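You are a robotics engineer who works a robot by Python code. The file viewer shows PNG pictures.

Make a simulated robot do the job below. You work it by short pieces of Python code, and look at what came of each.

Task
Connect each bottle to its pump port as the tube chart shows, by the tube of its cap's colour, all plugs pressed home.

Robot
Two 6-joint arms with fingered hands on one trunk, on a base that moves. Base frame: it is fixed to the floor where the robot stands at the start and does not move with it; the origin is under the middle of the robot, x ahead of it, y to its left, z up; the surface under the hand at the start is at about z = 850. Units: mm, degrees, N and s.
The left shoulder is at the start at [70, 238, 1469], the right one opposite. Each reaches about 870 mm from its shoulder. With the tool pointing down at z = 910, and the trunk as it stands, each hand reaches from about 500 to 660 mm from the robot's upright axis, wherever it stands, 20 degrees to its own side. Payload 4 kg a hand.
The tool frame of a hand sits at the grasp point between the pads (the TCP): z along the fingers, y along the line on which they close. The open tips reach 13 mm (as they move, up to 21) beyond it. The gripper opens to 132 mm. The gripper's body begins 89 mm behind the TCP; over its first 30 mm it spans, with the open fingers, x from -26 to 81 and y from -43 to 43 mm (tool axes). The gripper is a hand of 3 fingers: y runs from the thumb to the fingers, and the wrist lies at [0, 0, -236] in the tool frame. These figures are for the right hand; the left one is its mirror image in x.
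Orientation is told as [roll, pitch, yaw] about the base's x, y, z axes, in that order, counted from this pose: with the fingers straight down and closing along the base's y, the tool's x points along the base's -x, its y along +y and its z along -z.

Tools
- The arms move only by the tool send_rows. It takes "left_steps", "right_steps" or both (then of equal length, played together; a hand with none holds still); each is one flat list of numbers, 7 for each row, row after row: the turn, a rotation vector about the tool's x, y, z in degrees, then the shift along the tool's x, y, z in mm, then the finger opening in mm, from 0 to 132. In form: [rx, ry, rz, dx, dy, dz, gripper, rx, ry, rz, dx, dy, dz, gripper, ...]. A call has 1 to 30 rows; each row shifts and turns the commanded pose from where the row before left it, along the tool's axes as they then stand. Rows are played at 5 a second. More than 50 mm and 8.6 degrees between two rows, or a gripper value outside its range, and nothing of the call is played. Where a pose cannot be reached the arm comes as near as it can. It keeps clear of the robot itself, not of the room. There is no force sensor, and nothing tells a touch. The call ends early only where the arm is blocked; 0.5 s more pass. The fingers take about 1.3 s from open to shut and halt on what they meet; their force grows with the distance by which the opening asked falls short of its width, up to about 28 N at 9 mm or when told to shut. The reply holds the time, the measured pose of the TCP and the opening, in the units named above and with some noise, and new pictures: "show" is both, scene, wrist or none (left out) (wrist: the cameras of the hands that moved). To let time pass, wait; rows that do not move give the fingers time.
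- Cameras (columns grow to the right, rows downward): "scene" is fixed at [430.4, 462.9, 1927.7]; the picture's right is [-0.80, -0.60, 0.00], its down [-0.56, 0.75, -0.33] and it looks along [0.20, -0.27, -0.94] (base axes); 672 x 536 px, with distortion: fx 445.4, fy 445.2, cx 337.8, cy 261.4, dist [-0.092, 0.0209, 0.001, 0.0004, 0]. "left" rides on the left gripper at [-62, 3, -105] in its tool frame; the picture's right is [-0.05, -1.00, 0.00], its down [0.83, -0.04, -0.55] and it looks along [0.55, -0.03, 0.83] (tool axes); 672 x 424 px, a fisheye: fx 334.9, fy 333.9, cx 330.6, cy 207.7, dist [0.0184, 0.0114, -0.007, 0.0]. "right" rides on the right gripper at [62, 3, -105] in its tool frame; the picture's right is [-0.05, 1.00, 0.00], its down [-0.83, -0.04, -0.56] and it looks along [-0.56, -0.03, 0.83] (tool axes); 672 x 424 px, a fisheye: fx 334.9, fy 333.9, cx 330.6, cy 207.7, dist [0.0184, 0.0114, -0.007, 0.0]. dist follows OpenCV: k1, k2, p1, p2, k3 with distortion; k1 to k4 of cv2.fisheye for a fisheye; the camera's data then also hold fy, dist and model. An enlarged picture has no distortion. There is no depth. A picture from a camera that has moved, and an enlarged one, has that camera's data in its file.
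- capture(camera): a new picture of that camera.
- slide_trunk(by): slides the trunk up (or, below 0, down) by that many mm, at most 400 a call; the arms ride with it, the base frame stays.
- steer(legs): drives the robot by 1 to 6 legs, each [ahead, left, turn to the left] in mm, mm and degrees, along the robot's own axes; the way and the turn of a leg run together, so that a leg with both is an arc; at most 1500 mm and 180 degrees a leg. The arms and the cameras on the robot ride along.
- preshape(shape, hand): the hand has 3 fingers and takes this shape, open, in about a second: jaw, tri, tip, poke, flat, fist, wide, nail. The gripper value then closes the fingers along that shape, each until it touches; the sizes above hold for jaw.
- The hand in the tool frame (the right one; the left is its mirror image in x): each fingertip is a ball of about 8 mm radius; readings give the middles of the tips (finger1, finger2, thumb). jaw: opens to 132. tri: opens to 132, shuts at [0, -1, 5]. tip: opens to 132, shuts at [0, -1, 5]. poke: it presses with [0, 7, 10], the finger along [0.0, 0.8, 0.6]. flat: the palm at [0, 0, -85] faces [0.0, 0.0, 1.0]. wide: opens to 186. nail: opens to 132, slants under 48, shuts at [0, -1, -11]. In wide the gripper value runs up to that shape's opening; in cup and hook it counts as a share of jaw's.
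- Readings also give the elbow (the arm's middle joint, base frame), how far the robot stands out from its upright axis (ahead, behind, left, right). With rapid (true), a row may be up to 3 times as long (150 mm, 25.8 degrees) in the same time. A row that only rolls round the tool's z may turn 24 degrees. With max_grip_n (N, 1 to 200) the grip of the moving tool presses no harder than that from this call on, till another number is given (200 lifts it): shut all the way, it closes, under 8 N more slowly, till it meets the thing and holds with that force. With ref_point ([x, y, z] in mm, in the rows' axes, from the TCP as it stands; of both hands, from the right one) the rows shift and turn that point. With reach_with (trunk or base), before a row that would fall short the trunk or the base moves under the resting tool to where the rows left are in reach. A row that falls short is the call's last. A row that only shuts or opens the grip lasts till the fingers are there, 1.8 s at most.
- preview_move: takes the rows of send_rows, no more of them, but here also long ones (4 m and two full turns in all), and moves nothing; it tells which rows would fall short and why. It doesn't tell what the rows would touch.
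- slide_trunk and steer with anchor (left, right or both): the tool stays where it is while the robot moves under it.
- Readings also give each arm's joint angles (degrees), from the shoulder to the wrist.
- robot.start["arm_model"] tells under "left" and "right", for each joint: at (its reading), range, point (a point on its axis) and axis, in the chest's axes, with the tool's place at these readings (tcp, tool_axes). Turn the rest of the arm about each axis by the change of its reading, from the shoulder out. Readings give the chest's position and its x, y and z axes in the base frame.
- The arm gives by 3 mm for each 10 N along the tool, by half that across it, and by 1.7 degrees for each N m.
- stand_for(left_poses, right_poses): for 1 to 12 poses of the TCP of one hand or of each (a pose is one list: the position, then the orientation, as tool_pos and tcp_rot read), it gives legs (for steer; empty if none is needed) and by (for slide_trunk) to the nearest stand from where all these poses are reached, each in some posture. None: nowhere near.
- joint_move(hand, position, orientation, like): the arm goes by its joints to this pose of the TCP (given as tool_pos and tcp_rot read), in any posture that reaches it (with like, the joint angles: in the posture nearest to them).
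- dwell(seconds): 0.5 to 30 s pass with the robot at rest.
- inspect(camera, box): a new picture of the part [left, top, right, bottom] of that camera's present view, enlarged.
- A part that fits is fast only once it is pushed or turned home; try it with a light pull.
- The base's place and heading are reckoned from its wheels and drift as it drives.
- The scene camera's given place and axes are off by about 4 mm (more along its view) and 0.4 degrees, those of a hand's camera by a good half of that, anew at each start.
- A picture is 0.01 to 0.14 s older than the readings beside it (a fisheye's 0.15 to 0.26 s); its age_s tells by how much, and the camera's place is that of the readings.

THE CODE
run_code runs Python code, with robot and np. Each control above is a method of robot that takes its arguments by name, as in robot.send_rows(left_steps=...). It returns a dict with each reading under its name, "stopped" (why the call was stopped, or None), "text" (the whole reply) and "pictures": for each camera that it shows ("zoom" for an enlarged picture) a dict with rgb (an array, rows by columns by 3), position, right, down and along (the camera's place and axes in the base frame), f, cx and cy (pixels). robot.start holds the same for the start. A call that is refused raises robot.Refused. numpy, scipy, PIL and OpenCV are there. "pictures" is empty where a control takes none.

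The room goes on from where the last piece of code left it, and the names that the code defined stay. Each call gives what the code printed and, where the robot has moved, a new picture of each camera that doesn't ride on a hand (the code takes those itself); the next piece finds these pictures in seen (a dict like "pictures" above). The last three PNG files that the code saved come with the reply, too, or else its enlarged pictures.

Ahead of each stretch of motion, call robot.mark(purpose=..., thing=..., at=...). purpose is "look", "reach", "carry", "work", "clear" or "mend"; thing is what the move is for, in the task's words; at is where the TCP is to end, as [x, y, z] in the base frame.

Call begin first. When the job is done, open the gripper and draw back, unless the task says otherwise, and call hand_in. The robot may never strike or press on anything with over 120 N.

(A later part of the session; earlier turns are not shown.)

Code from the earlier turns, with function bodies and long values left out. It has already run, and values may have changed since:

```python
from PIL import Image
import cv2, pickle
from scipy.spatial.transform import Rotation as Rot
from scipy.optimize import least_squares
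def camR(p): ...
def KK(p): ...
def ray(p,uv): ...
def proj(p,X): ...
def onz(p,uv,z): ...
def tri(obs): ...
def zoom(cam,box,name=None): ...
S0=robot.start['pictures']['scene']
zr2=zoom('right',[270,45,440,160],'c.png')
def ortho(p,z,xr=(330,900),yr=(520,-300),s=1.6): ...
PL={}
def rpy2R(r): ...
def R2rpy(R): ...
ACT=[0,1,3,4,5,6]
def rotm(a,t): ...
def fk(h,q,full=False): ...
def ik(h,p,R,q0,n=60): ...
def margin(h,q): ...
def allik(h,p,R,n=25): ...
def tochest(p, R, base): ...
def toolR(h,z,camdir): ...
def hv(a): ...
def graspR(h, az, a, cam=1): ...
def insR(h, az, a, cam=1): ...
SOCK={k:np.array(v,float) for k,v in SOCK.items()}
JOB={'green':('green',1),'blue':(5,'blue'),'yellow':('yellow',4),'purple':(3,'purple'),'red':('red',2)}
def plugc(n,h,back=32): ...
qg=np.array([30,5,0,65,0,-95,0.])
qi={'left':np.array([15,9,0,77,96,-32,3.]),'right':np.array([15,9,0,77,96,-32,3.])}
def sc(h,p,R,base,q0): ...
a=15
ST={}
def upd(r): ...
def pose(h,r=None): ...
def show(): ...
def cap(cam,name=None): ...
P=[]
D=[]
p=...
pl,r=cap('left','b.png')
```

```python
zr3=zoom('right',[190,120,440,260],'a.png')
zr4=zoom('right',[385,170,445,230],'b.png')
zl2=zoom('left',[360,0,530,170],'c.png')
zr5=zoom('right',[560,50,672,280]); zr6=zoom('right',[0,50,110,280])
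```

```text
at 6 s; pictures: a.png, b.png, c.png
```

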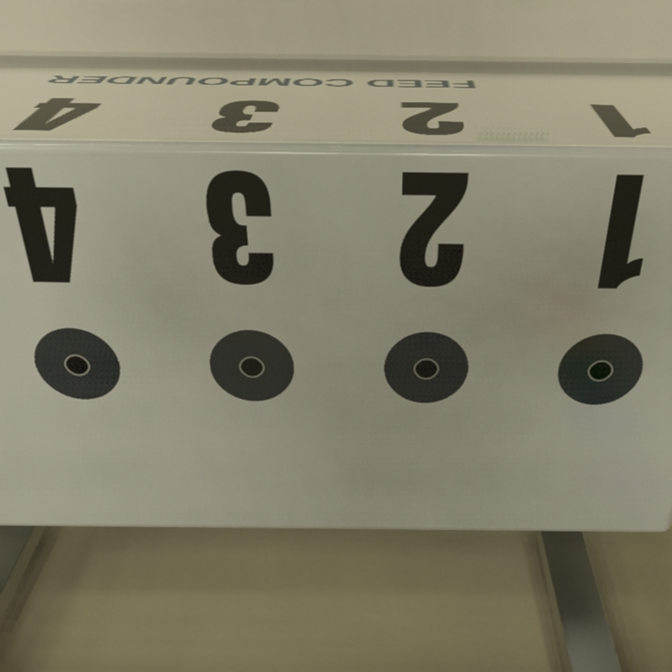

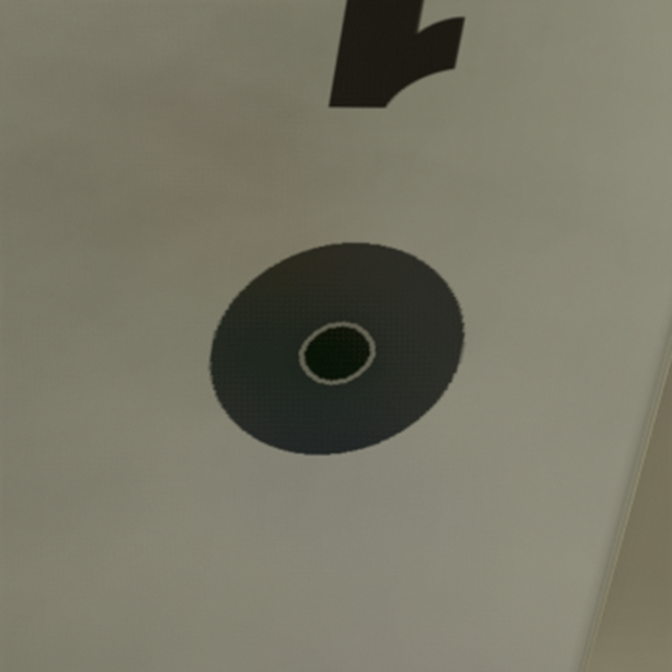

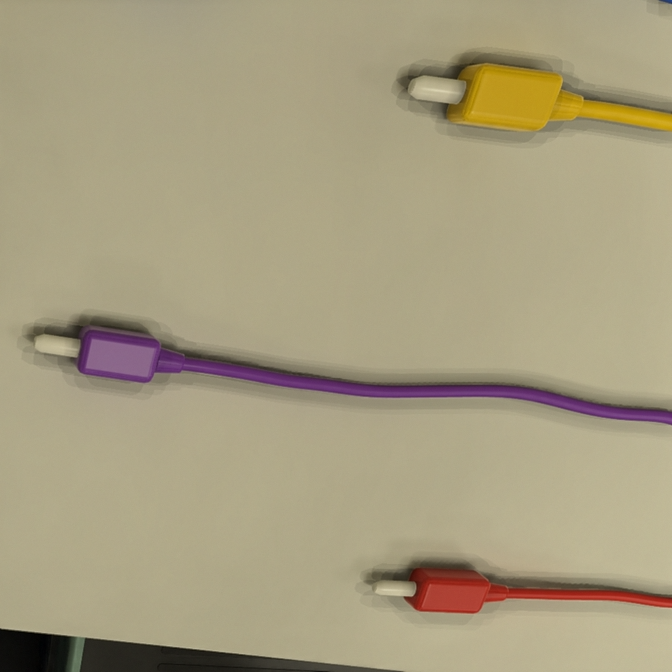

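```python
from scipy.interpolate import CubicSpline
from scipy.spatial.transform import Slerp, RotationSpline
def dense(poses,n=400):
    ps=np.array([p for p,R in poses]); Rs=Rot.from_matrix([R for p,R in poses])
    seg=[max(np.linalg.norm(ps[i+1]-ps[i])/45,np.degrees((Rs[i].inv()*Rs[i+1]).magnitude())/8,1e-3) for i in range(len(ps)-1)]
    return ps,Rs,np.array(seg)
def plan(way,grip,vmax=40,wmax=7.5,nmin=2,ease=True,start=None):
    """way: {hand:[(p,R),...]} all with equally many via poses; grip: {hand: w or (w0,w1)}"""
    D={h:dense([(start[h] if start else pose(h))]+list(w)) for h,w in way.items()}
    seg=np.max([d[2] for d in D.values()],axis=0); k=np.r_[0,np.cumsum(seg)]/seg.sum()
    F={h:(CubicSpline(k,d[0],bc_type='natural'),RotationSpline(k,d[1]) if len(k)>2 else Slerp(k,d[1])) for h,d in D.items()}
    for n in range(nmin,90):
        w=np.ones(n)
        if ease and n>=4: w[0]=w[-1]=0.45
        if ease and n>=8: w[0]=w[-1]=0.35; w[1]=w[-2]=0.75
        s=np.clip(np.r_[0,np.cumsum(w)]/w.sum(),0,1); out={}; ok=True; PP={}
        for h,(fp,fr) in F.items():
            P=fp(s); R=fr(s); rows=[]; g=grip[h]; g=(g,g) if np.isscalar(g) else g
            for i in range(n):
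                d=R[i].inv().apply(P[i+1]-P[i]); rv=np.degrees((R[i].inv()*R[i+1]).as_rotvec())
                if np.linalg.norm(d)>vmax or np.linalg.norm(rv)>wmax: ok=False
                rows.append(np.r_[rv,d,g[0]+(g[1]-g[0])*min(1,s[i+1]*1.15)])
            out[h]=np.array(rows); PP[h]=(P,R)
        if ok: break
    plan.last=PP
    return out
def kw(rows): return {h+'_steps':[round(float(v),3) for v in r.ravel()] for h,r in rows.items()}
def prev(rows):
    r=robot.preview_move(**kw(rows)); print(len(list(rows.values())[0]),'rows:',r['text']); return r
def send(rows,**k):
    r=upd(robot.send_rows(**kw(rows),**k)); return r
def curbase():
    b=ST['robot x, y, heading']; return (b[0],b[1],b[2],ST['chest position'][2])
def jpath(h,base=None):
    P,R=plan.last[h]; q=np.array(ST[h+'_joint angles']); Q=[]
    for i in range(len(P)):
        q,e=ik(h,*tochest(P[i],R[i].as_matrix(),base or curbase()),q); Q.append(np.r_[q[ACT],e])
    return np.array(Q).round()
for uv,k in [((600.3,370.3),1),((426.2,368.7),2),((251.8,366.7),3),((77,365),4)]: print(k,onz(zr3,uv,940),SOCK[k])
pg,az=plugc('green','right'); Rg=graspR('right',az,10,-1)
rows=plan({'right':[(pg-Rg[:,2]*75,Rg)]},{'right':(132,40)})
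prev(rows); print(jpath('right'))
```

```text
1 [843.32 268.16 940.  ] [844.5 267.8 940. ]
2 [839.76 209.73 940.  ] [841.2 209.3 940. ]
3 [836.05 151.37 940.  ] [838.2 150.6 940. ]
4 [832.46  93.04 940.  ] [835.1  92.1 940. ]
15 rows: every row is in reach
right fingertips at the last pose, as now bent (base frame): [[781.0, -120.0, 925.0], [780.0, -144.0, 929.0], [632.0, -125.0, 928.0]]
[[  46.  -17.   66.  -13. -113.  -82.    0.]
 [  45.  -16.   67.  -13. -113.  -81.    0.]
 [  44.  -15.   70.  -13. -113.  -77.    0.]
 [  41.  -12.   72.  -12. -113.  -72.    0.]
 [  39.  -10.   74.  -11. -113.  -66.    0.]
 [  38.   -7.   75.   -9. -112.  -61.    0.]
 [  36.   -4.   76.   -8. -111.  -55.    0.]
 [  35.   -1.   77.   -6. -110.  -49.    0.]
 [  34.    2.   76.   -4. -108.  -43.    0.]
 [  33.    5.   76.   -3. -107.  -36.    0.]
 [  32.    7.   75.   -1. -105.  -30.    0.]
 [  31.   10.   73.    1. -103.  -24.    0.]
 [  31.   13.   71.    2. -101.  -18.    0.]
 [  31.   15.   68.    4.  -99.  -12.    0.]
 [  31.   17.   65.    4.  -97.   -8.    0.]
 [  32.   17.   64.    5.  -96.   -6.    0.]]
at 6 s; pictures: scene
```

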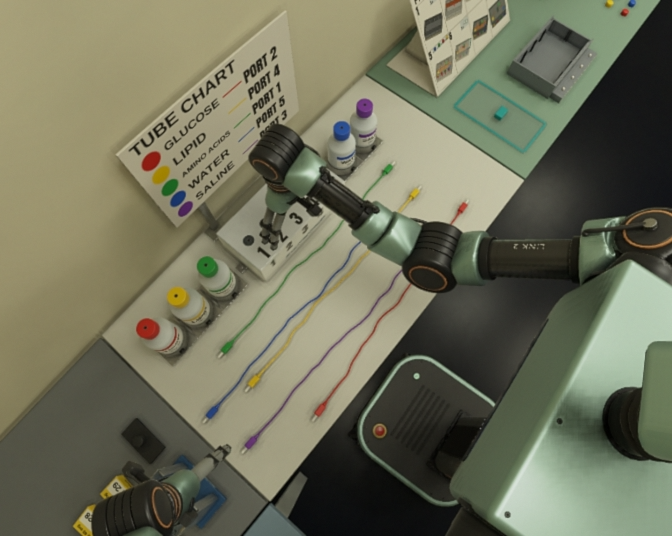

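```python
robot.mark(purpose='reach',thing='green tube, right plug',at=list(pg.round()))
r=send(rows); show(); print(pg-Rg[:,2]*75,R2rpy(Rg))
p,_=cap('right','a.png')
```

```text
left [553.8, 695.7, 1122.4] [0.0, 0.0, 0.1] w 131.9 q [-26.3, 125.8, 0.0, 118.0, 109.3, -50.2, 119.7] [[-11.8, 74.0, 4.7], [12.1, 74.0, 4.5], [-0.3, -74.1, 4.3]]
right [706.8, -127.8, 931.8] [0.0, -10.1, -92.3] w 40.8 q [31.0, 17.7, 0.0, 65.7, 5.1, -96.5, -6.0] [[12.4, 28.6, 6.0], [-12.1, 27.0, 4.6], [-0.3, -28.9, 4.5]]
t 10.1 base [138.0, 296.2, 0.3] chest [143.4, 297.3, 1398.5]
[ 709.24 -126.89  931.86] [  0.   -10.   -92.34]
at 10 s; pictures: scene, a.png
```

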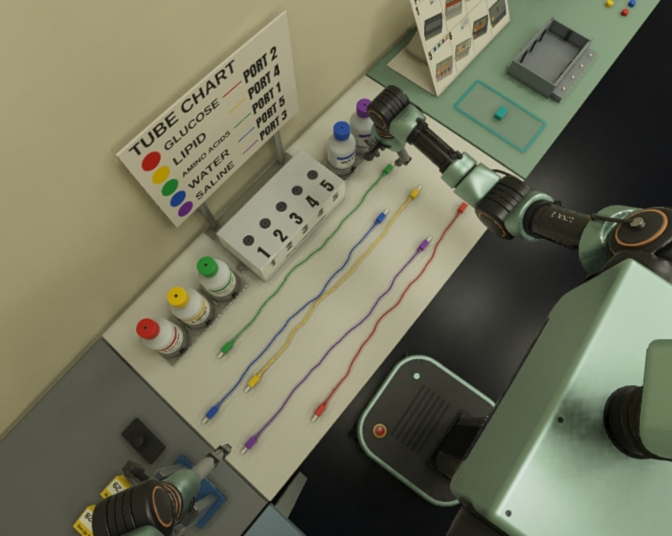

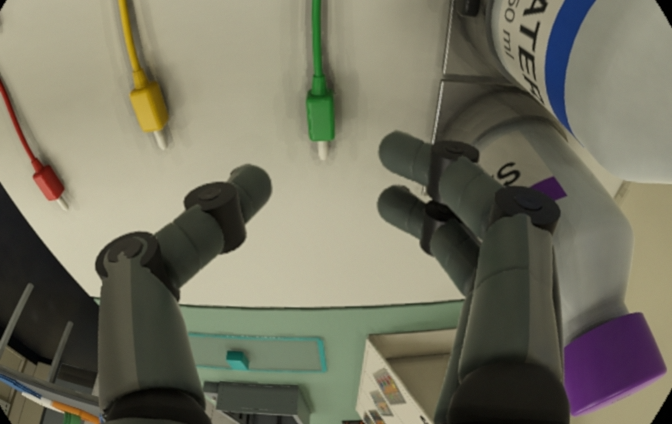

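```python
zg1=zoom('right',[268,62,372,166],'a.png')
zg2=zoom('right',[100,55,205,160],'b.png')
zg3=zoom('scene',[350,120,430,200],'c.png')
def intool(p,h,r=None):
    P,R=pose(h,r); q=dict(p); q['position']=R.T@(p['position']-P)
    for k in('right','down','along'): q[k]=R.T@p[k]
    return q
pt=intool(p,'right'); print({a:b for a,b in pt.items() if a!='rgb'})
print(proj(pt,ST['right_fingertips']))
def onx(p,uv,x):
    d=ray(p,uv); return p['position']+d*(x-p['position'][0])/d[0]
for uv in [(455,150),(527,202),(555,215),(520,400),(572,400)]: print(uv,onx(pt,uv,22))
for uv in [(210,192),(128,248),(97,265)]: print(uv,onx(pt,uv,10))
```

```text
{'position': array([  62.34,    3.41, -103.94]), 'right': array([-0.05,  1.  ,  0.  ]), 'down': array([-0.83, -0.04, -0.56]), 'along': array([-0.56, -0.03,  0.83]), 'f': 334.9, 'cx': 330.6, 'cy': 207.7, 'fy': 333.9, 'dist': array([ 0.02,  0.01, -0.01,  0.  ]), 'model': 'fisheye', 'age_s': 0.247}
[[407.96 150.45]
 [400.72 208.58]
 [255.6  189.54]]
(455, 150) [ 22.    38.33 -15.39]
(527, 202) [ 22.    47.39 -44.79]
(555, 215) [ 22.    52.2  -50.58]
(520, 400) [ 22.    25.33 -89.56]
(572, 400) [ 22.    32.92 -91.54]
(210, 192) [ 10.   -39.4  -13.23]
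(128, 248) [ 10.   -56.55 -41.64]
(97, 265) [ 10.   -63.76 -49.03]
at 10 s; pictures: a.png, b.png, c.png
```

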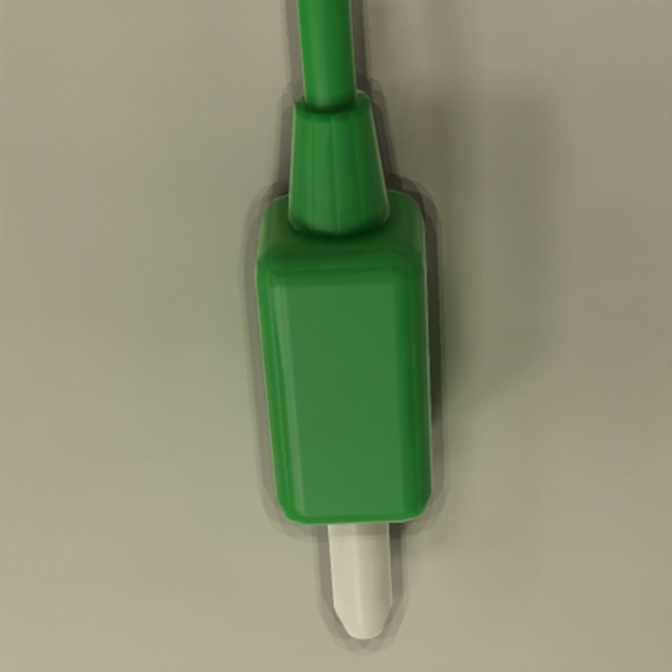

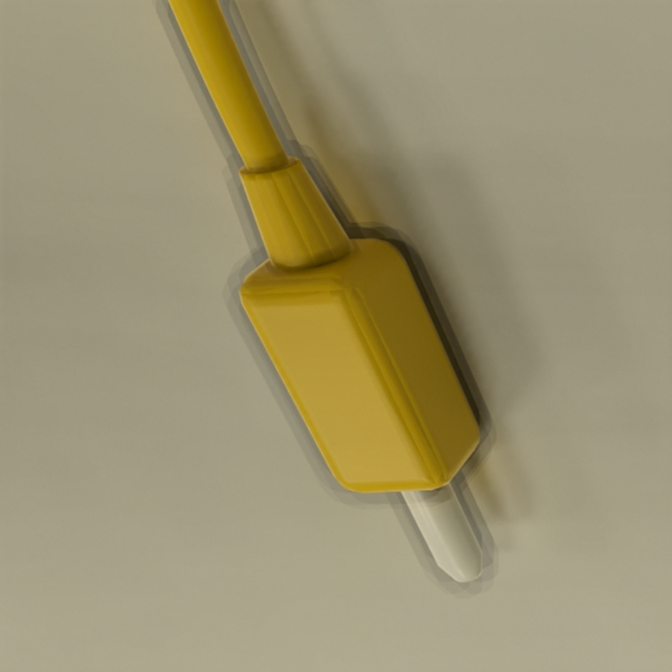

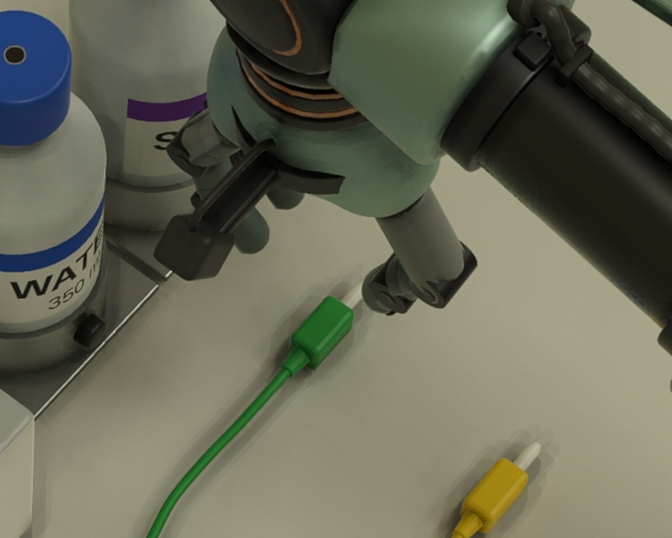

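```python
HUE={'green':(50,85),'yellow':(17,30),'blue':(100,125),'purple':(128,160),'red':(170,8)}
SAT={'green':95,'yellow':150,'blue':100,'purple':80,'red':130}
def cmask(rgb,n):
    hsv=cv2.cvtColor(cv2.GaussianBlur(rgb,(0,0),0.8),cv2.COLOR_RGB2HSV); h,s,v=[hsv[...,i].astype(int) for i in range(3)]; a,b=HUE[n]
    m=((h>=a)&(h<=b)) if a<b else ((h>=a)|(h<=b))
    m=(m&(s>SAT[n])&(v>22)).astype(np.uint8)
    m=cv2.morphologyEx(m,cv2.MORPH_OPEN,np.ones((3,3),np.uint8)); m=cv2.morphologyEx(m,cv2.MORPH_CLOSE,np.ones((5,5),np.uint8))
    return m
DIM=dict(L=28.,W=14.,H=14.,r=2.5,Lr=11.,r0=4.6,r1=3.2,Lp=16.,rp=3.,Lt=3.5,rt=1.5)
_t=np.linspace(0,2*np.pi,32,endpoint=False)
_s=np.array([[np.cos(a)*np.cos(b),np.cos(a)*np.sin(b),np.sin(a)] for a in np.linspace(0,np.pi/2,5) for b in np.linspace(0,np.pi/2,6)])
def parts(D):
    ring=lambda u,r: np.c_[np.full(32,u),r*np.cos(_t),r*np.sin(_t)]
    hb=np.array([D['L'],D['W'],D['H']])/2-D['r']
    body=np.vstack([(hb+D['r']*_s)*[a,b,c] for a in(1,-1) for b in(1,-1) for c in(1,-1)])-[D['L']/2,0,0]
    rel=np.vstack([ring(-D['L'],D['r0']),ring(-D['L']-D['Lr'],D['r1'])])
    pin=np.vstack([ring(0,D['rp']),ring(D['Lp']-D['Lt'],D['rp']),ring(D['Lp'],D['rt'])])
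    return body,rel,pin
_a=np.linspace(0,2*np.pi,720,endpoint=False); NN=np.c_[np.cos(_a),np.sin(_a)]
def pproj(p,X):
    c=(X-p['position'])@camR(p).T; return np.c_[p['f']*c[:,0]/c[:,2]+p['cx'],p['f']*c[:,1]/c[:,2]+p['cy']]
def hull(uv):
    i=cv2.convexHull(uv.astype(np.float32),returnPoints=False).ravel(); return uv[i]
def sdist(H,pts):
    E=np.roll(H,-1,0)-H; L=np.linalg.norm(E,axis=1); k=L>1e-3; H=H[k];E=E[k]/L[k,None]; N=np.c_[E[:,1],-E[:,0]]
    if ((H.mean(0)-H)*N).sum()>0: N=-N
    return (pts@N.T-(H*N).sum(1)).max(1)
def sil(p,o,R,D): return [hull(pproj(p,o+X@R.T)) for X in parts(D)]
def overlay(p,o,R,D,name=None,pts=None,im=None):
    im=p['rgb'].copy() if im is None else im
    for H in sil(p,o,R,D): cv2.polylines(im,[np.round(H*8).astype(np.int32)],True,(255,255,255),1,cv2.LINE_AA,3)
    if pts is not None:
        for u in pts: cv2.circle(im,(int(round(u[0])),int(round(u[1]))),1,(255,0,255),-1)
    if name: Image.fromarray(im).save(name)
    return im
def cedges(p,n):
    m=cmask(p['rgb'],n); cs,_=cv2.findContours(m,cv2.RETR_EXTERNAL,cv2.CHAIN_APPROX_NONE)
    C=np.vstack([c[:,0,:] for c in cs if len(c)>60]).astype(float)[::3]
    hh,ww=m.shape; C=C[(C[:,0]>2)&(C[:,1]>2)&(C[:,0]<ww-3)&(C[:,1]<hh-3)]
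    # refine along the normal on the chroma gradient
    mb=cv2.GaussianBlur(m.astype(np.float32),(0,0),2.5); gx=cv2.Sobel(mb,cv2.CV_32F,1,0); gy=cv2.Sobel(mb,cv2.CV_32F,0,1)
    i=C.astype(int); N=-np.c_[gx[i[:,1],i[:,0]],gy[i[:,1],i[:,0]]]; N/=np.linalg.norm(N,axis=1)[:,None]+1e-9
    s=np.arange(-5,5.01,0.25); G=C[:,None,:]+s[None,:,None]*N[:,None,:]
    V=cv2.remap(cv2.GaussianBlur(p['rgb'].astype(np.float32),(0,0),0.7),G[...,0].astype(np.float32),G[...,1].astype(np.float32),cv2.INTER_LINEAR)
    g=np.linalg.norm(V[:,4:]-V[:,:-4],axis=2)**4; sm=s[2:-2]
    off=(g*sm).sum(1)/(g.sum(1)+1e-9)
    return C+N*off[:,None],N,V[:,-1]
def flatR(az): return Rot.from_euler('z',az,degrees=True).as_matrix()
def bodyres(p,o,R,D,E):
    S=sil(p,o,R,D); return np.minimum(sdist(S[0],E),sdist(S[1],E))
views=[(zg1,'green'),(zg2,'yellow')]
EE=[cedges(p,n)[0] for p,n in views]
pinpts=[np.array([(329,530),(331,560),(333,590),(337,615),(346,632),(362,638.5),(380,632),(389,612),(391,590),(390,560),(389,530)]),
        np.array([(404,498),(420,530),(437,563),(453,578),(466,582),(480,574),(483,555),(470,523),(454,492)])]
keys=['L','W','H','r','Lr','r0','r1','Lp','rp','Lt','rt']
def unpack(x):
    D=dict(DIM); D.update(zip(keys,x[6:])); return D,[(np.array([x[3*i],x[3*i+1],ZT+D['H']/2]),flatR(x[3*i+2])) for i in range(2)]
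ZT=850
x=np.r_[708,-156,-92.3,607,-135,-92.3,[DIM[k] for k in keys]]
for thr in (40,10,4):
    D,PP=unpack(x); sel=[E[np.abs(bodyres(p,*PP[i],D,E))<thr] for i,((p,n),E) in enumerate(zip(views,EE))]
    def f(x):
        D,PP=unpack(x)
        return np.concatenate([bodyres(views[i][0],*PP[i],D,sel[i]) for i in range(2)]+[2*sdist(sil(views[i][0],*PP[i],D)[2],pinpts[i]) for i in range(2)])
    s=least_squares(f,x,loss='soft_l1',diff_step=None,x_scale=1.0); x=s.x
print(x[:6],dict(zip(keys,x[6:].round(2))),np.std(s.fun))
D,PP=unpack(x)
overlay(zg1,*PP[0],D,'a.png',sel[0]); overlay(zg2,*PP[1],D,'b.png',sel[1]);
print('tri green tip',tri([(zg1,pproj(zg1,(PP[0][0]+PP[0][1][:,0]*D['Lp'])[None])[0]),(zr2,(54,509.5))]))
print('tri yellow tip',tri([(zg2,pproj(zg2,(PP[1][0]+PP[1][1][:,0]*D['Lp'])[None])[0]),(zr2,(79,194))]))
```

```text
[ 700.63 -149.07  -93.25  602.02 -128.21  -92.87] {'L': np.float64(27.38), 'W': np.float64(14.66), 'H': np.float64(15.97), 'r': np.float64(3.02), 'Lr': np.float64(9.96), 'r0': np.float64(4.63), 'r1': np.float64(-3.0), 'Lp': np.float64(17.0), 'rp': np.float64(2.92), 'Lt': np.float64(1.92), 'rt': np.float64(0.9)} 1.2441072803738187
tri green tip (array([ 701.03, -164.11,  862.62]), array([1.51, 1.51]))
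tri yellow tip (array([ 604.02, -143.7 ,  861.79]), array([0.77, 0.77]))
at 10 s; pictures: a.png, b.png
```

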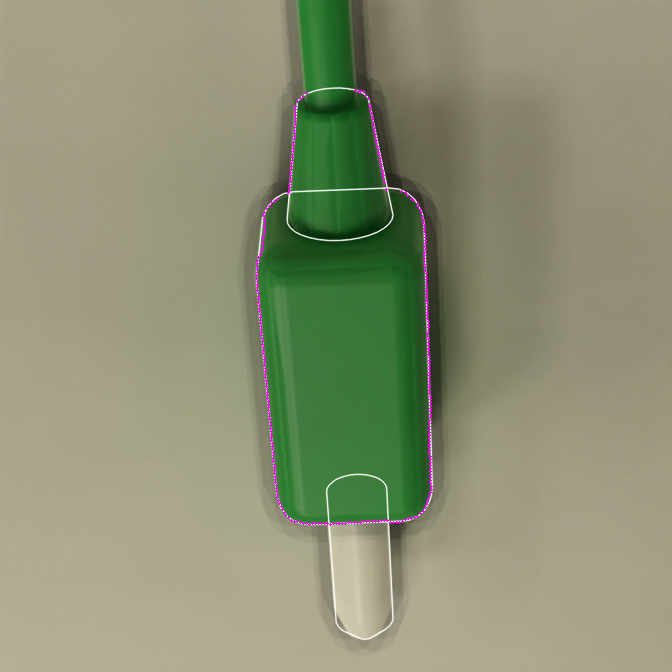

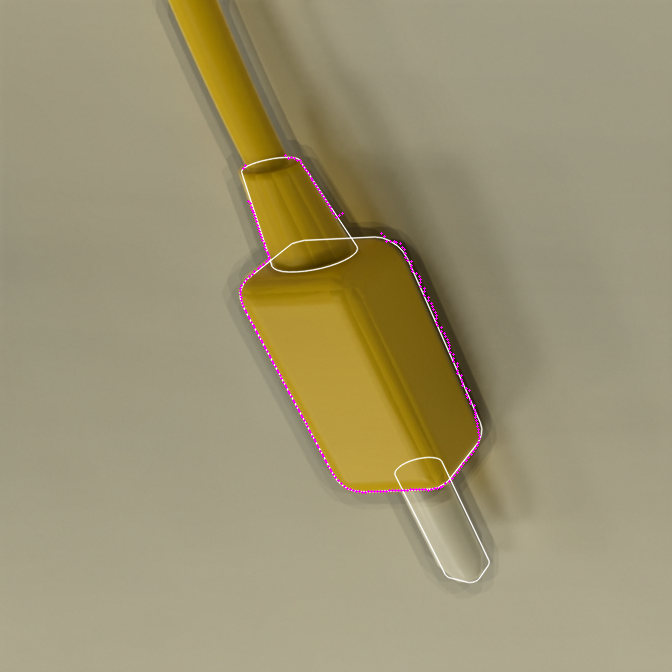

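```python
zf=zoom('right',[215,80,455,260])
zt=intool(zf,'right'); im=zf['rgb'].copy()
_sp=np.array([[np.cos(a)*np.cos(b),np.cos(a)*np.sin(b),np.sin(a)] for a in np.linspace(-np.pi/2,np.pi/2,25) for b in np.linspace(0,2*np.pi,48)])
for c in ST['right_fingertips']:
    H=hull(pproj(zt,np.array(c)+8*_sp)); cv2.polylines(im,[np.round(H*8).astype(np.int32)],True,(255,255,255),1,cv2.LINE_AA,3)
Image.fromarray(im).save('a.png')
zf1=zoom('right',[365,120,475,230],'b.png'); zf2=zoom('right',[185,145,285,245],'c.png')
```

```text
at 10 s; pictures: a.png, b.png, c.png
```

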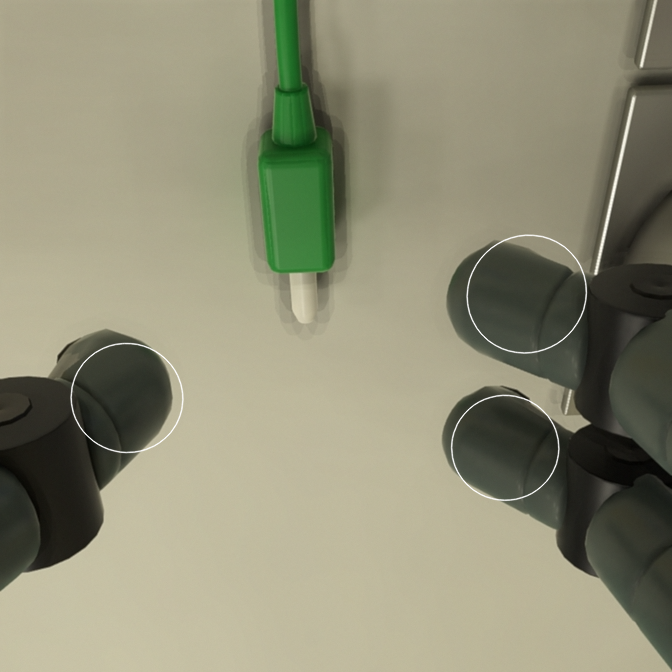

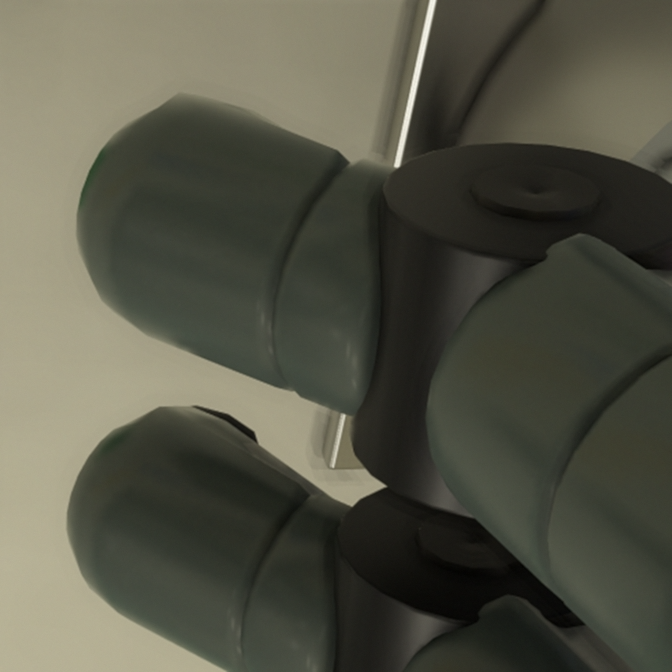

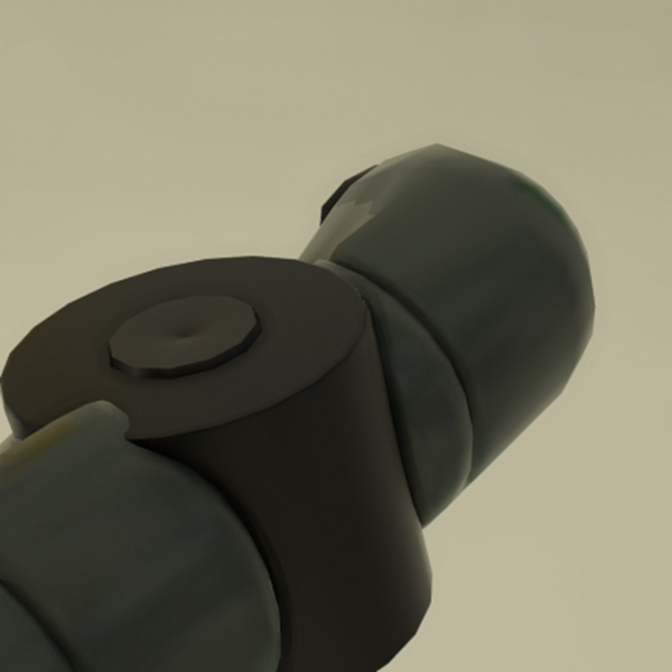

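```python
pgl,azl=plugc('green','left',37); Rgl=graspR('left',azl,7,-1)
tgt=pgl-Rgl[:,2]*75+[-3,3,0]
rows=plan({'left':[(tgt,Rgl)]},{'left':(132,34)}); print(jpath('left')); prev(rows)
b=curbase()
def fkw(h,q,b):
    p,R,pts,_=fk(h,q,True); Rz=flatR(b[2]); f=lambda v: (v+[5.6,0,0])@Rz.T+[b[0],b[1],b[3]]
    return f(p),Rz@R,f(pts)
q0=np.array(ST['left_joint angles'])
for mid in (tgt,np.array([660,500,1020.])):
    q1,e=ik('left',*tochest(mid,Rgl,b),qg); print(q1,e)
    for s in np.linspace(0,1,9):
        p,R,pts=fkw('left',q0+(q1-q0)*s,b); print(p.round(),R[:,2],pts[2].round(),pts[4].round())
```

```text
[[-28. 128. 117. 112. -48. 118.   0.]
 [-31. 132. 116. 115. -45. 115.   0.]
 [-35. 139. 115. 121. -39. 108.   0.]
 [-41. 147. 112. 129. -33.  98.   2.]
 [-46. 147. 110. 138. -29.  88.  31.]
 [-50. 147. 107. 146. -26.  78.  58.]
 [-54. 147. 104. 154. -25.  68.  85.]
 [-57. 147. 102. 160. -23.  59. 112.]
 [-61. 147.  99. 164. -22.  51. 138.]
 [-64. 147.  98. 164. -20.  45. 163.]
 [-66. 147.  96. 164. -19.  39. 187.]
 [-66. 147.  93. 164. -18.  31. 203.]
 [-66. 147.  91. 164. -16.  25. 226.]
 [-66. 147.  89. 164. -15.  19. 252.]
 [-66. 147.  87. 164. -15.  14. 274.]
 [-66. 147.  87. 164. -14.  12. 284.]]
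15 rows: left hand would fall short: row 4, 5, 6, 7, 8, 9, 10, 11, 12, 13, 14, 15 (row 4: joint 2 at its end (1 is at the shoulder); short by 25.0 mm and 6.0 degrees; another posture of the arm reaches the last pose; with reach_with the robot looks for a place from which the rows are in reach)
left fingertips at the last pose, as now bent (base frame): [[807.0, 467.0, 928.0], [808.0, 490.0, 931.0], [659.0, 485.0, 930.0]]
[ 35.95  -9.42   0.    59.95 -14.61 -96.58   1.31] 0.0046445941179197175
[ 550.  695. 1126.] [ 0.01 -0.   -1.  ] [ 316.  793. 1555.] [ 548.  695. 1362.]
[ 598.  766. 1136.] [ 0.21  0.03 -0.98] [ 268.  836. 1489.] [ 550.  758. 1367.]
[ 625.  833. 1125.] [ 0.33  0.1  -0.94] [ 238.  853. 1405.] [ 546.  810. 1346.]
[ 639.  877. 1086.] [ 0.38  0.16 -0.91] [ 232.  842. 1316.] [ 549.  840. 1302.]
[ 650.  881. 1026.] [ 0.35  0.19 -0.92] [ 251.  805. 1234.] [ 566.  837. 1243.]
[668. 837. 961.] [ 0.28  0.18 -0.94] [ 290.  745. 1171.] [ 602.  796. 1185.]
[694. 746. 914.] [ 0.18  0.14 -0.97] [ 338.  666. 1137.] [ 651.  714. 1144.]
[720. 622. 901.] [ 0.08  0.11 -0.99] [ 385.  575. 1134.] [ 701.  597. 1136.]
[736. 482. 932.] [ 0.    0.12 -0.99] [ 419.  481. 1162.] [ 735.  453. 1167.]
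[  24.92  -11.21    0.     94.09  -19.49 -115.     -7.33] 18.546131397115655
[ 550.  695. 1126.] [ 0.01 -0.   -1.  ] [ 316.  793. 1555.] [ 548.  695. 1362.]
[ 570.  742. 1119.] [ 0.13  0.02 -0.99] [ 269.  836. 1486.] [ 539.  737. 1353.]
[ 587.  780. 1099.] [ 0.23  0.07 -0.97] [ 238.  853. 1401.] [ 533.  764. 1329.]
[ 603.  799. 1069.] [ 0.29  0.12 -0.95] [ 226.  841. 1311.] [ 534.  771. 1293.]
[ 620.  793. 1033.] [ 0.31  0.16 -0.94] [ 235.  802. 1226.] [ 547.  755. 1255.]
[ 638.  758. 1001.] [ 0.28  0.19 -0.94] [ 262.  740. 1159.] [ 571.  714. 1223.]
[656. 694. 982.] [ 0.23  0.18 -0.96] [ 300.  659. 1118.] [ 603.  650. 1208.]
[671. 605. 986.] [ 0.15  0.16 -0.98] [ 339.  567. 1107.] [ 636.  567. 1217.]
[ 674.  501. 1021.] [ 0.06  0.13 -0.99] [ 369.  471. 1127.] [ 659.  471. 1255.]
at 10 s; pictures: scene
```

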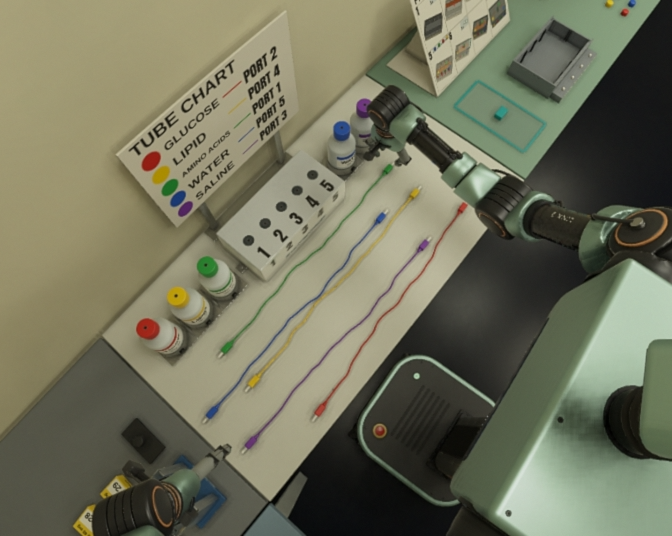

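```python
Rm=Rot.from_euler('y',-18,degrees=True).as_matrix()@Rgl
for mid in (np.array([735,500,1075.]),):
    q1,e=ik('left',*tochest(mid,Rm,b),qg); print(q1,e,R2rpy(Rm))
    for s in np.linspace(0,1,9):
        p,R,pts=fkw('left',q0+(q1-q0)*s,b); print(p.round(),R[:,2],pts[2].round(),pts[4].round())
zoom('scene',[110,420,260,536],'a.png');
```

```text
[  28.87  -11.65    0.     96.4   -19.1  -106.7    -6.03] 0.004431229429729132 [ 18.14   7.37 -90.04]
[ 550.  695. 1126.] [ 0.01 -0.   -1.  ] [ 316.  793. 1555.] [ 548.  695. 1362.]
[ 575.  738. 1122.] [ 0.15  0.01 -0.99] [ 269.  836. 1487.] [ 539.  736. 1356.]
[ 599.  771. 1107.] [ 0.28  0.04 -0.96] [ 237.  853. 1401.] [ 533.  761. 1334.]
[ 623.  787. 1084.] [ 0.37  0.09 -0.93] [ 228.  841. 1310.] [ 536.  766. 1303.]
[ 649.  780. 1057.] [ 0.42  0.13 -0.9 ] [ 241.  802. 1226.] [ 551.  749. 1269.]
[ 677.  746. 1034.] [ 0.43  0.16 -0.89] [ 272.  739. 1161.] [ 577.  708. 1244.]
[ 705.  684. 1024.] [ 0.4   0.17 -0.9 ] [ 314.  657. 1122.] [ 609.  645. 1236.]
[ 727.  600. 1036.] [ 0.36  0.15 -0.92] [ 356.  564. 1115.] [ 641.  564. 1253.]
[ 735.  500. 1075.] [ 0.31  0.12 -0.94] [ 387.  469. 1139.] [ 661.  471. 1298.]
at 10 s; pictures: a.png
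```

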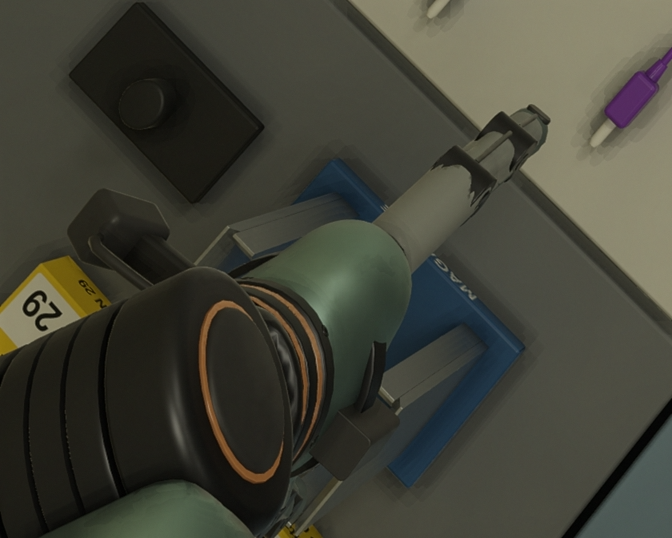

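```python
zm=zoom('scene',[110,420,260,536])
for bse,top in [((465,328),(383,395)),((340,205),(236,245))]:
    B=onz(zm,bse,862)
    zs=np.arange(862,1200); e=np.linalg.norm(pproj(zm,np.c_[np.full(len(zs),B[0]),np.full(len(zs),B[1]),zs])-top,axis=1)
    print(B,zs[e.argmin()],e.min())
Image.fromarray(S0['rgb'][420:536,110:260]).resize((900,696),Image.BICUBIC).save('a.png')
zoom('left',[140,0,320,140],'b.png');
```

```text
[552.21 758.58 862.  ] 1006 12.757693262932301
[643.62 755.16 862.  ] 1004 5.7662539837499365
at 10 s; pictures: a.png, b.png
```

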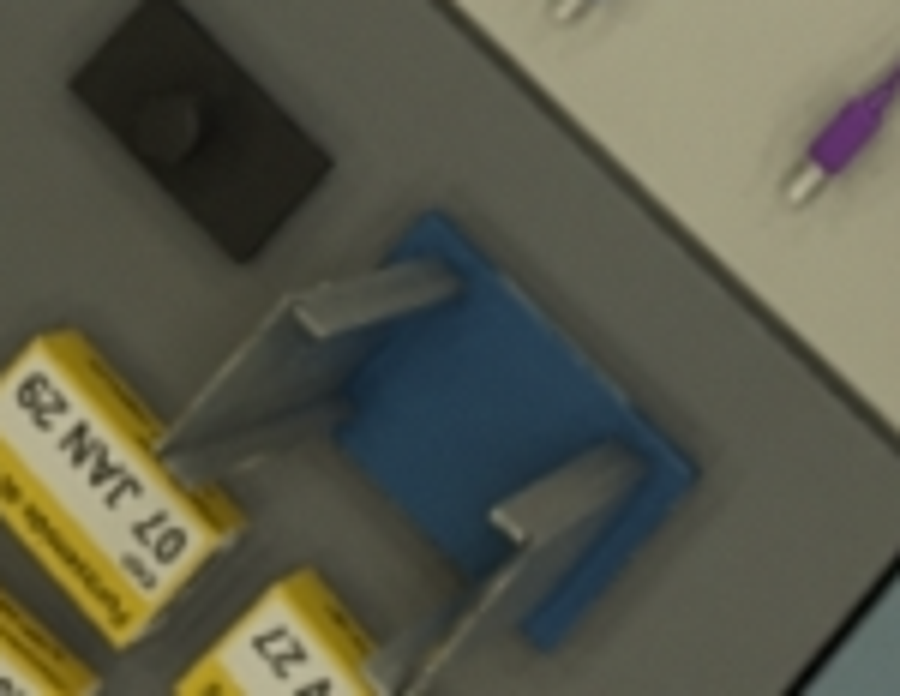

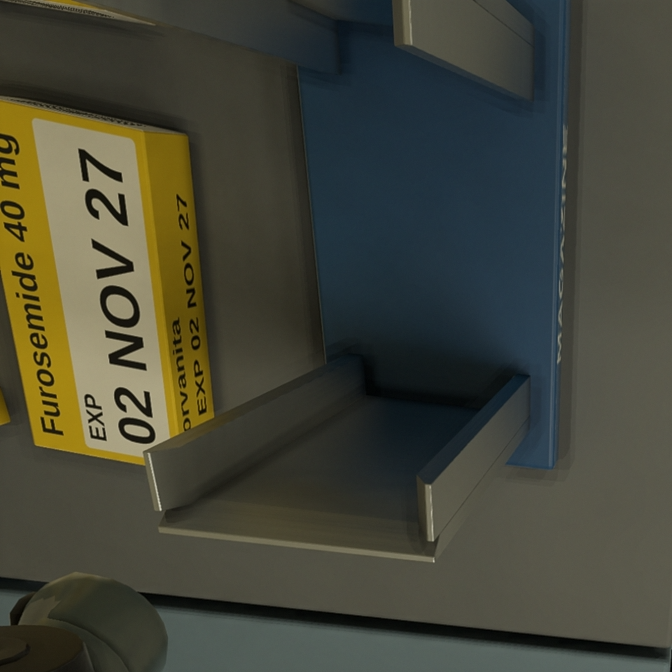

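```python
tipsL=np.array([[-12,74,5],[12,74,5],[0,-75,4],[-81,0,-89]])
for tilt,mid in ((28,[750,500,1130.]),(33,[760,500,1150.]),(30,[740,470,1150.])):
    Rm=Rot.from_euler('y',-tilt,degrees=True).as_matrix()@Rgl
    q1,e=ik('left',*tochest(mid,Rm,b),qg); print(q1,e,R2rpy(Rm))
    for s in np.linspace(0.25,1,7):
        p,R,pts=fkw('left',q0+(q1-q0)*s,b); T=p+tipsL@R.T; print(p.round(),'lowest',T[T[:,2].argmin()].round(),'elbow',pts[2].round())
```

```text
[  29.4   -13.38    0.    103.8   -20.82 -104.18   -7.59] 8.781169248206212e-05 [ 28.22   7.27 -88.75]
[ 599.  756. 1108.] lowest [ 565.  691. 1092.] elbow [ 237.  853. 1399.]
[ 628.  765. 1090.] lowest [ 585.  710. 1063.] elbow [ 228.  840. 1307.]
[ 660.  754. 1073.] lowest [ 612.  710. 1036.] elbow [ 242.  799. 1223.]
[ 693.  721. 1062.] lowest [ 641.  687. 1020.] elbow [ 274.  734. 1157.]
[ 723.  665. 1065.] lowest [ 667.  642. 1021.] elbow [ 317.  650. 1120.]
[ 745.  589. 1086.] lowest [ 684.  579. 1044.] elbow [ 359.  556. 1116.]
[ 750.  500. 1130.] lowest [ 686.  504. 1091.] elbow [ 388.  460. 1143.]
[  29.41  -13.97    0.    105.94  -21.12 -101.19   -7.81] 0.00013137439809659485 [ 33.26   7.13 -88.12]
[ 601.  751. 1108.] lowest [ 566.  686. 1092.] elbow [ 237.  853. 1398.]
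[ 632.  757. 1093.] lowest [ 589.  702. 1065.] elbow [ 228.  840. 1306.]
[ 666.  745. 1079.] lowest [ 618.  701. 1041.] elbow [ 242.  798. 1221.]
[ 701.  712. 1073.] lowest [ 651.  679. 1028.] elbow [ 275.  732. 1156.]
[ 732.  657. 1080.] lowest [ 679.  636. 1032.] elbow [ 317.  648. 1119.]
[ 754.  585. 1105.] lowest [ 697.  575. 1057.] elbow [ 359.  553. 1116.]
[ 760.  500. 1150.] lowest [ 699.  504. 1106.] elbow [ 388.  456. 1144.]
[  28.46  -21.35    0.    107.09  -28.97 -103.36  -10.56] 0.000592862562568971 [ 30.24   7.22 -88.5 ]
[ 599.  749. 1100.] lowest [ 563.  685. 1084.] elbow [ 235.  853. 1388.]
[ 630.  753. 1082.] lowest [ 586.  699. 1053.] elbow [ 226.  835. 1291.]
[ 665.  736. 1066.] lowest [ 616.  693. 1028.] elbow [ 241.  786. 1204.]
[ 698.  697. 1060.] lowest [ 647.  665. 1015.] elbow [ 274.  712. 1140.]
[ 726.  637. 1070.] lowest [ 672.  616. 1022.] elbow [ 316.  619. 1109.]
[ 743.  558. 1099.] lowest [ 684.  549. 1053.] elbow [ 355.  517. 1113.]
[ 740.  470. 1150.] lowest [ 677.  474. 1109.] elbow [ 378.  417. 1152.]
at 10 s; pictures: none, as the robot has not moved
```

```python
Rm=Rot.from_euler('y',-33,degrees=True).as_matrix()@Rgl; mid=np.array([760,500,1150.])
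q1,e=ik('left',*tochest(mid,Rm,b),qg)
robot.mark(purpose='reach',thing='green tube, left plug',at=list(pgl.round()))
r=upd(robot.joint_move(hand='left',position=list(mid),orientation=list(R2rpy(Rm)),like=list(q1))); show()
pl,_=cap('left','a.png'); print(proj(pl,[SOCK[k] for k in('red','yellow','green',1,2)]))
```

```text
Traceback (most recent call last):
  File "code22", line 5, in <module>
    r=upd(robot.joint_move(hand='left',position=list(mid),orientation=list(R2rpy(Rm)),like=list(q1))); show()
          ~~~~~~~~~~~~~~~~^^^^^^^^^^^^^^^^^^^^^^^^^^^^^^^^^^^^^^^^^^^^^^^^^^^^^^^^^^^^^^^^^^^^^^^^^^
Refused: it found no way there; nothing moved
at 10 s; pictures: scene
```

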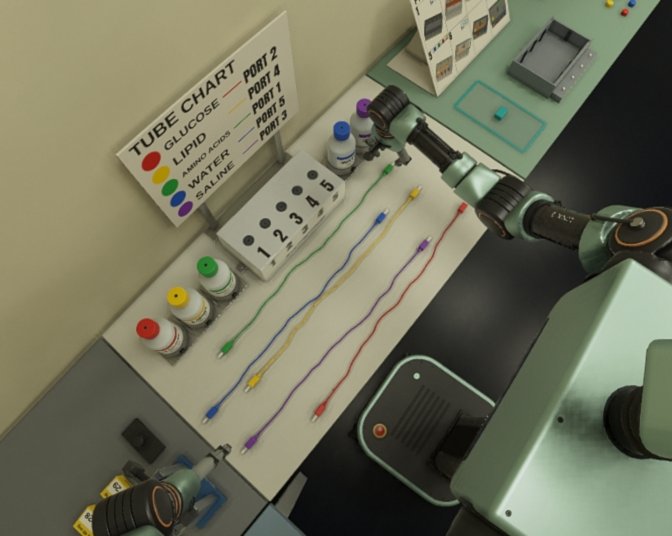

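```python
res=[]
for tilt in (30,36,42):
  for mid in ([760,540,1150.],[760,560,1130.],[770,520,1180.],[740,580,1120.]):
    Rm=Rot.from_euler('y',-tilt,degrees=True).as_matrix()@Rgl
    q1,e=ik('left',*tochest(mid,Rm,b),qg)
    PP_=[fkw('left',q0+(q1-q0)*s,b) for s in np.linspace(0,1,21)]
    zmin=min(p[2] for p,R,_ in PP_); T=np.vstack([p+tipsL@R.T for p,R,_ in PP_]); near=T[T[:,1]>700]
    print(tilt,mid,q1.round(),round(e),'sink',round(min(mid[2],1126)-zmin),'low near magazine',near[:,2].min().round(),'low',T[:,2].min().round())
```

```text
30 [760, 540, 1150.0] [  32.   -5.    0.  105.  -12. -106.   -6.] 0 sink 38 low near magazine 1047.0 low 1044.0
30 [760, 560, 1130.0] [  30.   -1.    0.  104.   -8. -103.   -4.] 0 sink 43 low near magazine 1041.0 low 1039.0
30 [770, 520, 1180.0] [  37.   -9.    0.  102.  -16. -108.   -7.] 0 sink 28 low near magazine 1055.0 low 1054.0
30 [740, 580, 1120.0] [  26.    4.    0.  108.   -3. -104.   -3.] 0 sink 38 low near magazine 1042.0 low 1040.0
36 [760, 540, 1150.0] [  27.   -5.    0.  109.  -12. -100.   -6.] 0 sink 40 low near magazine 1061.0 low 1041.0
36 [760, 560, 1130.0] [ 25.  -1.   0. 108.  -8. -97.  -4.] 0 sink 44 low near magazine 1046.0 low 1036.0
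36 [770, 520, 1180.0] [  32.  -10.    0.  107.  -17. -103.   -7.] 0 sink 30 low near magazine 1059.0 low 1051.0
36 [740, 580, 1120.0] [ 21.   4.   0. 112.  -3. -98.  -2.] 0 sink 39 low near magazine 1108.0 low 1036.0
42 [760, 540, 1150.0] [ 23.  -6.   0. 113. -12. -93.  -5.] 0 sink 43 low near magazine 1107.0 low 1037.0
42 [760, 560, 1130.0] [ 21.  -1.   0. 112.  -8. -91.  -3.] 0 sink 46 low near magazine 1106.0 low 1032.0
42 [770, 520, 1180.0] [ 28. -11.   0. 111. -17. -96.  -7.] 0 sink 34 low near magazine 1113.0 low 1047.0
42 [740, 580, 1120.0] [ 17.   5.   0. 116.  -3. -90.  -1.] 0 sink 42 low near magazine 1101.0 low 1032.0
at 10 s; pictures: none, as the robot has not moved
```

```python
Rm=Rot.from_euler('y',-32,degrees=True).as_matrix()@Rgl; mid=np.array([760,540,1150.])
q1,e=ik('left',*tochest(mid,Rm,b),qg)
r=upd(robot.joint_move(hand='left',position=list(mid),orientation=list(R2rpy(Rm)),like=list(q1))); show()
pl,_=cap('left','a.png'); print(proj(pl,[SOCK[k] for k in('red','yellow','green',1,2)]))
```

```text
left [760.2, 540.4, 1150.5] [32.2, 7.1, -88.2] w 131.9 q [30.2, -4.9, 0.0, 107.5, -12.1, -104.8, -5.7] [[-11.8, 74.0, 4.7], [12.1, 74.0, 4.5], [-0.3, -74.1, 4.3]]
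right [705.9, -127.9, 930.6] [0.0, -10.1, -92.4] w 40.8 q [30.9, 17.8, 0.0, 66.0, 5.2, -96.8, -6.0] [[12.4, 28.6, 6.0], [-12.1, 27.0, 4.6], [-0.3, -28.9, 4.5]]
t 16.4 base [138.0, 296.2, 0.3] chest [143.0, 294.8, 1398.2]
[[ 316.17   89.39]
 [ 321.18  -22.42]
 [ 328.31 -141.78]
 [ 385.57 -224.8 ]
 [ 388.51 -266.09]]
at 16 s; pictures: scene, a.png
```

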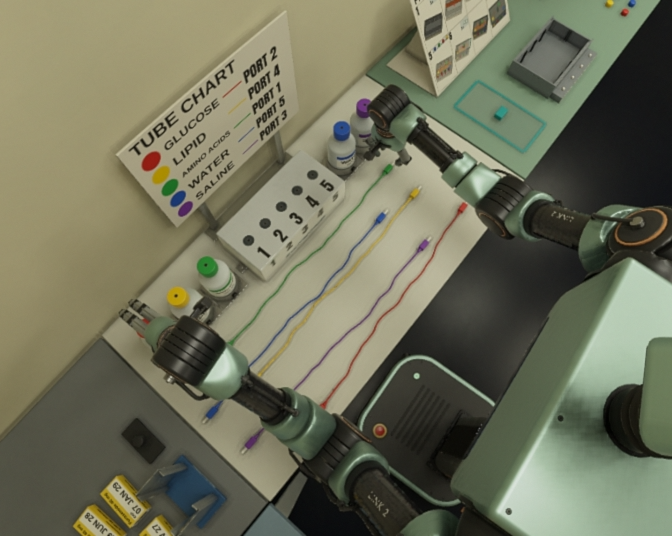

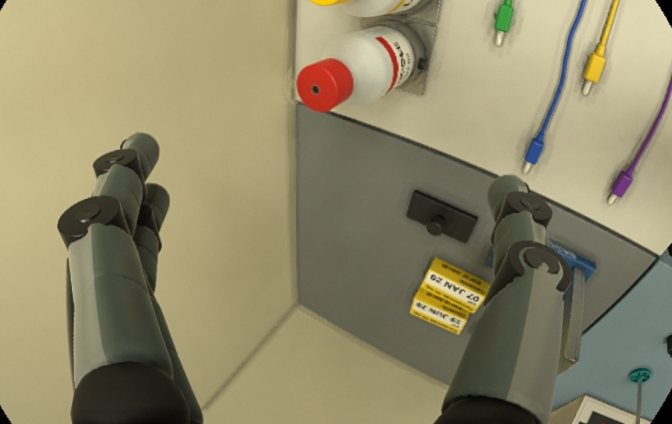

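```python
zl3=zoom('left',[470,0,650,215]); zl4=zoom('left',[285,55,360,125]); zl3b=zoom('left',[480,0,620,110])
tgt=pgl-Rgl[:,2]*60+[-3,3,0]
rows=plan({'left':[(tgt,Rgl)]},{'left':(100,34)}); prev(rows)
r=send(rows); show(); print(tgt,R2rpy(Rgl))
pl,_=cap('left','a.png')
u=proj(pl,pgl); print(u)
zl5=zoom('left',[u[0]-55,u[1]-55,u[0]+55,u[1]+55],'b.png')
def tipsview(h,name):
    zf=zoom(h,[215,80,455,260]); zt=intool(zf,h); im=zf['rgb'].copy(); w=ST[h+'_gripper_width']/2+8; s=1 if h=='right' else -1
    for c in [(12*s,w,5),(-12*s,w,5),(0,-w-1,4)]:
        H=hull(pproj(zt,np.array(c)+8*_sp)); cv2.polylines(im,[np.round(H*8).astype(np.int32)],True,(255,255,255),1,cv2.LINE_AA,3)
    Image.fromarray(im).save(name); return zf
tipsview('left','c.png');
```

```text
8 rows: every row is in reach
left fingertips at the last pose, as now bent (base frame): [[809.0, 469.0, 911.0], [810.0, 493.0, 914.0], [661.0, 487.0, 913.0]]
left [735.7, 482.9, 917.0] [0.0, 7.0, -92.2] w 33.7 q [34.9, -9.1, 0.0, 59.7, -14.6, -95.0, 1.7] [[-11.8, 23.2, 4.5], [12.4, 23.2, 5.1], [-1.0, -27.5, 3.8]]
right [705.9, -127.9, 930.4] [0.0, -10.1, -92.3] w 40.8 q [30.8, 17.8, 0.0, 66.2, 5.2, -96.8, -5.9] [[12.4, 28.6, 6.0], [-12.1, 27.0, 4.6], [-0.3, -28.9, 4.5]]
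t 18.5 base [138.0, 296.2, 0.3] chest [143.4, 294.7, 1398.2]
[735.74 483.43 917.55] [  0.     7.   -92.33]
[325.44 125.35]
at 18 s; pictures: scene, a.png, b.png, c.png
```

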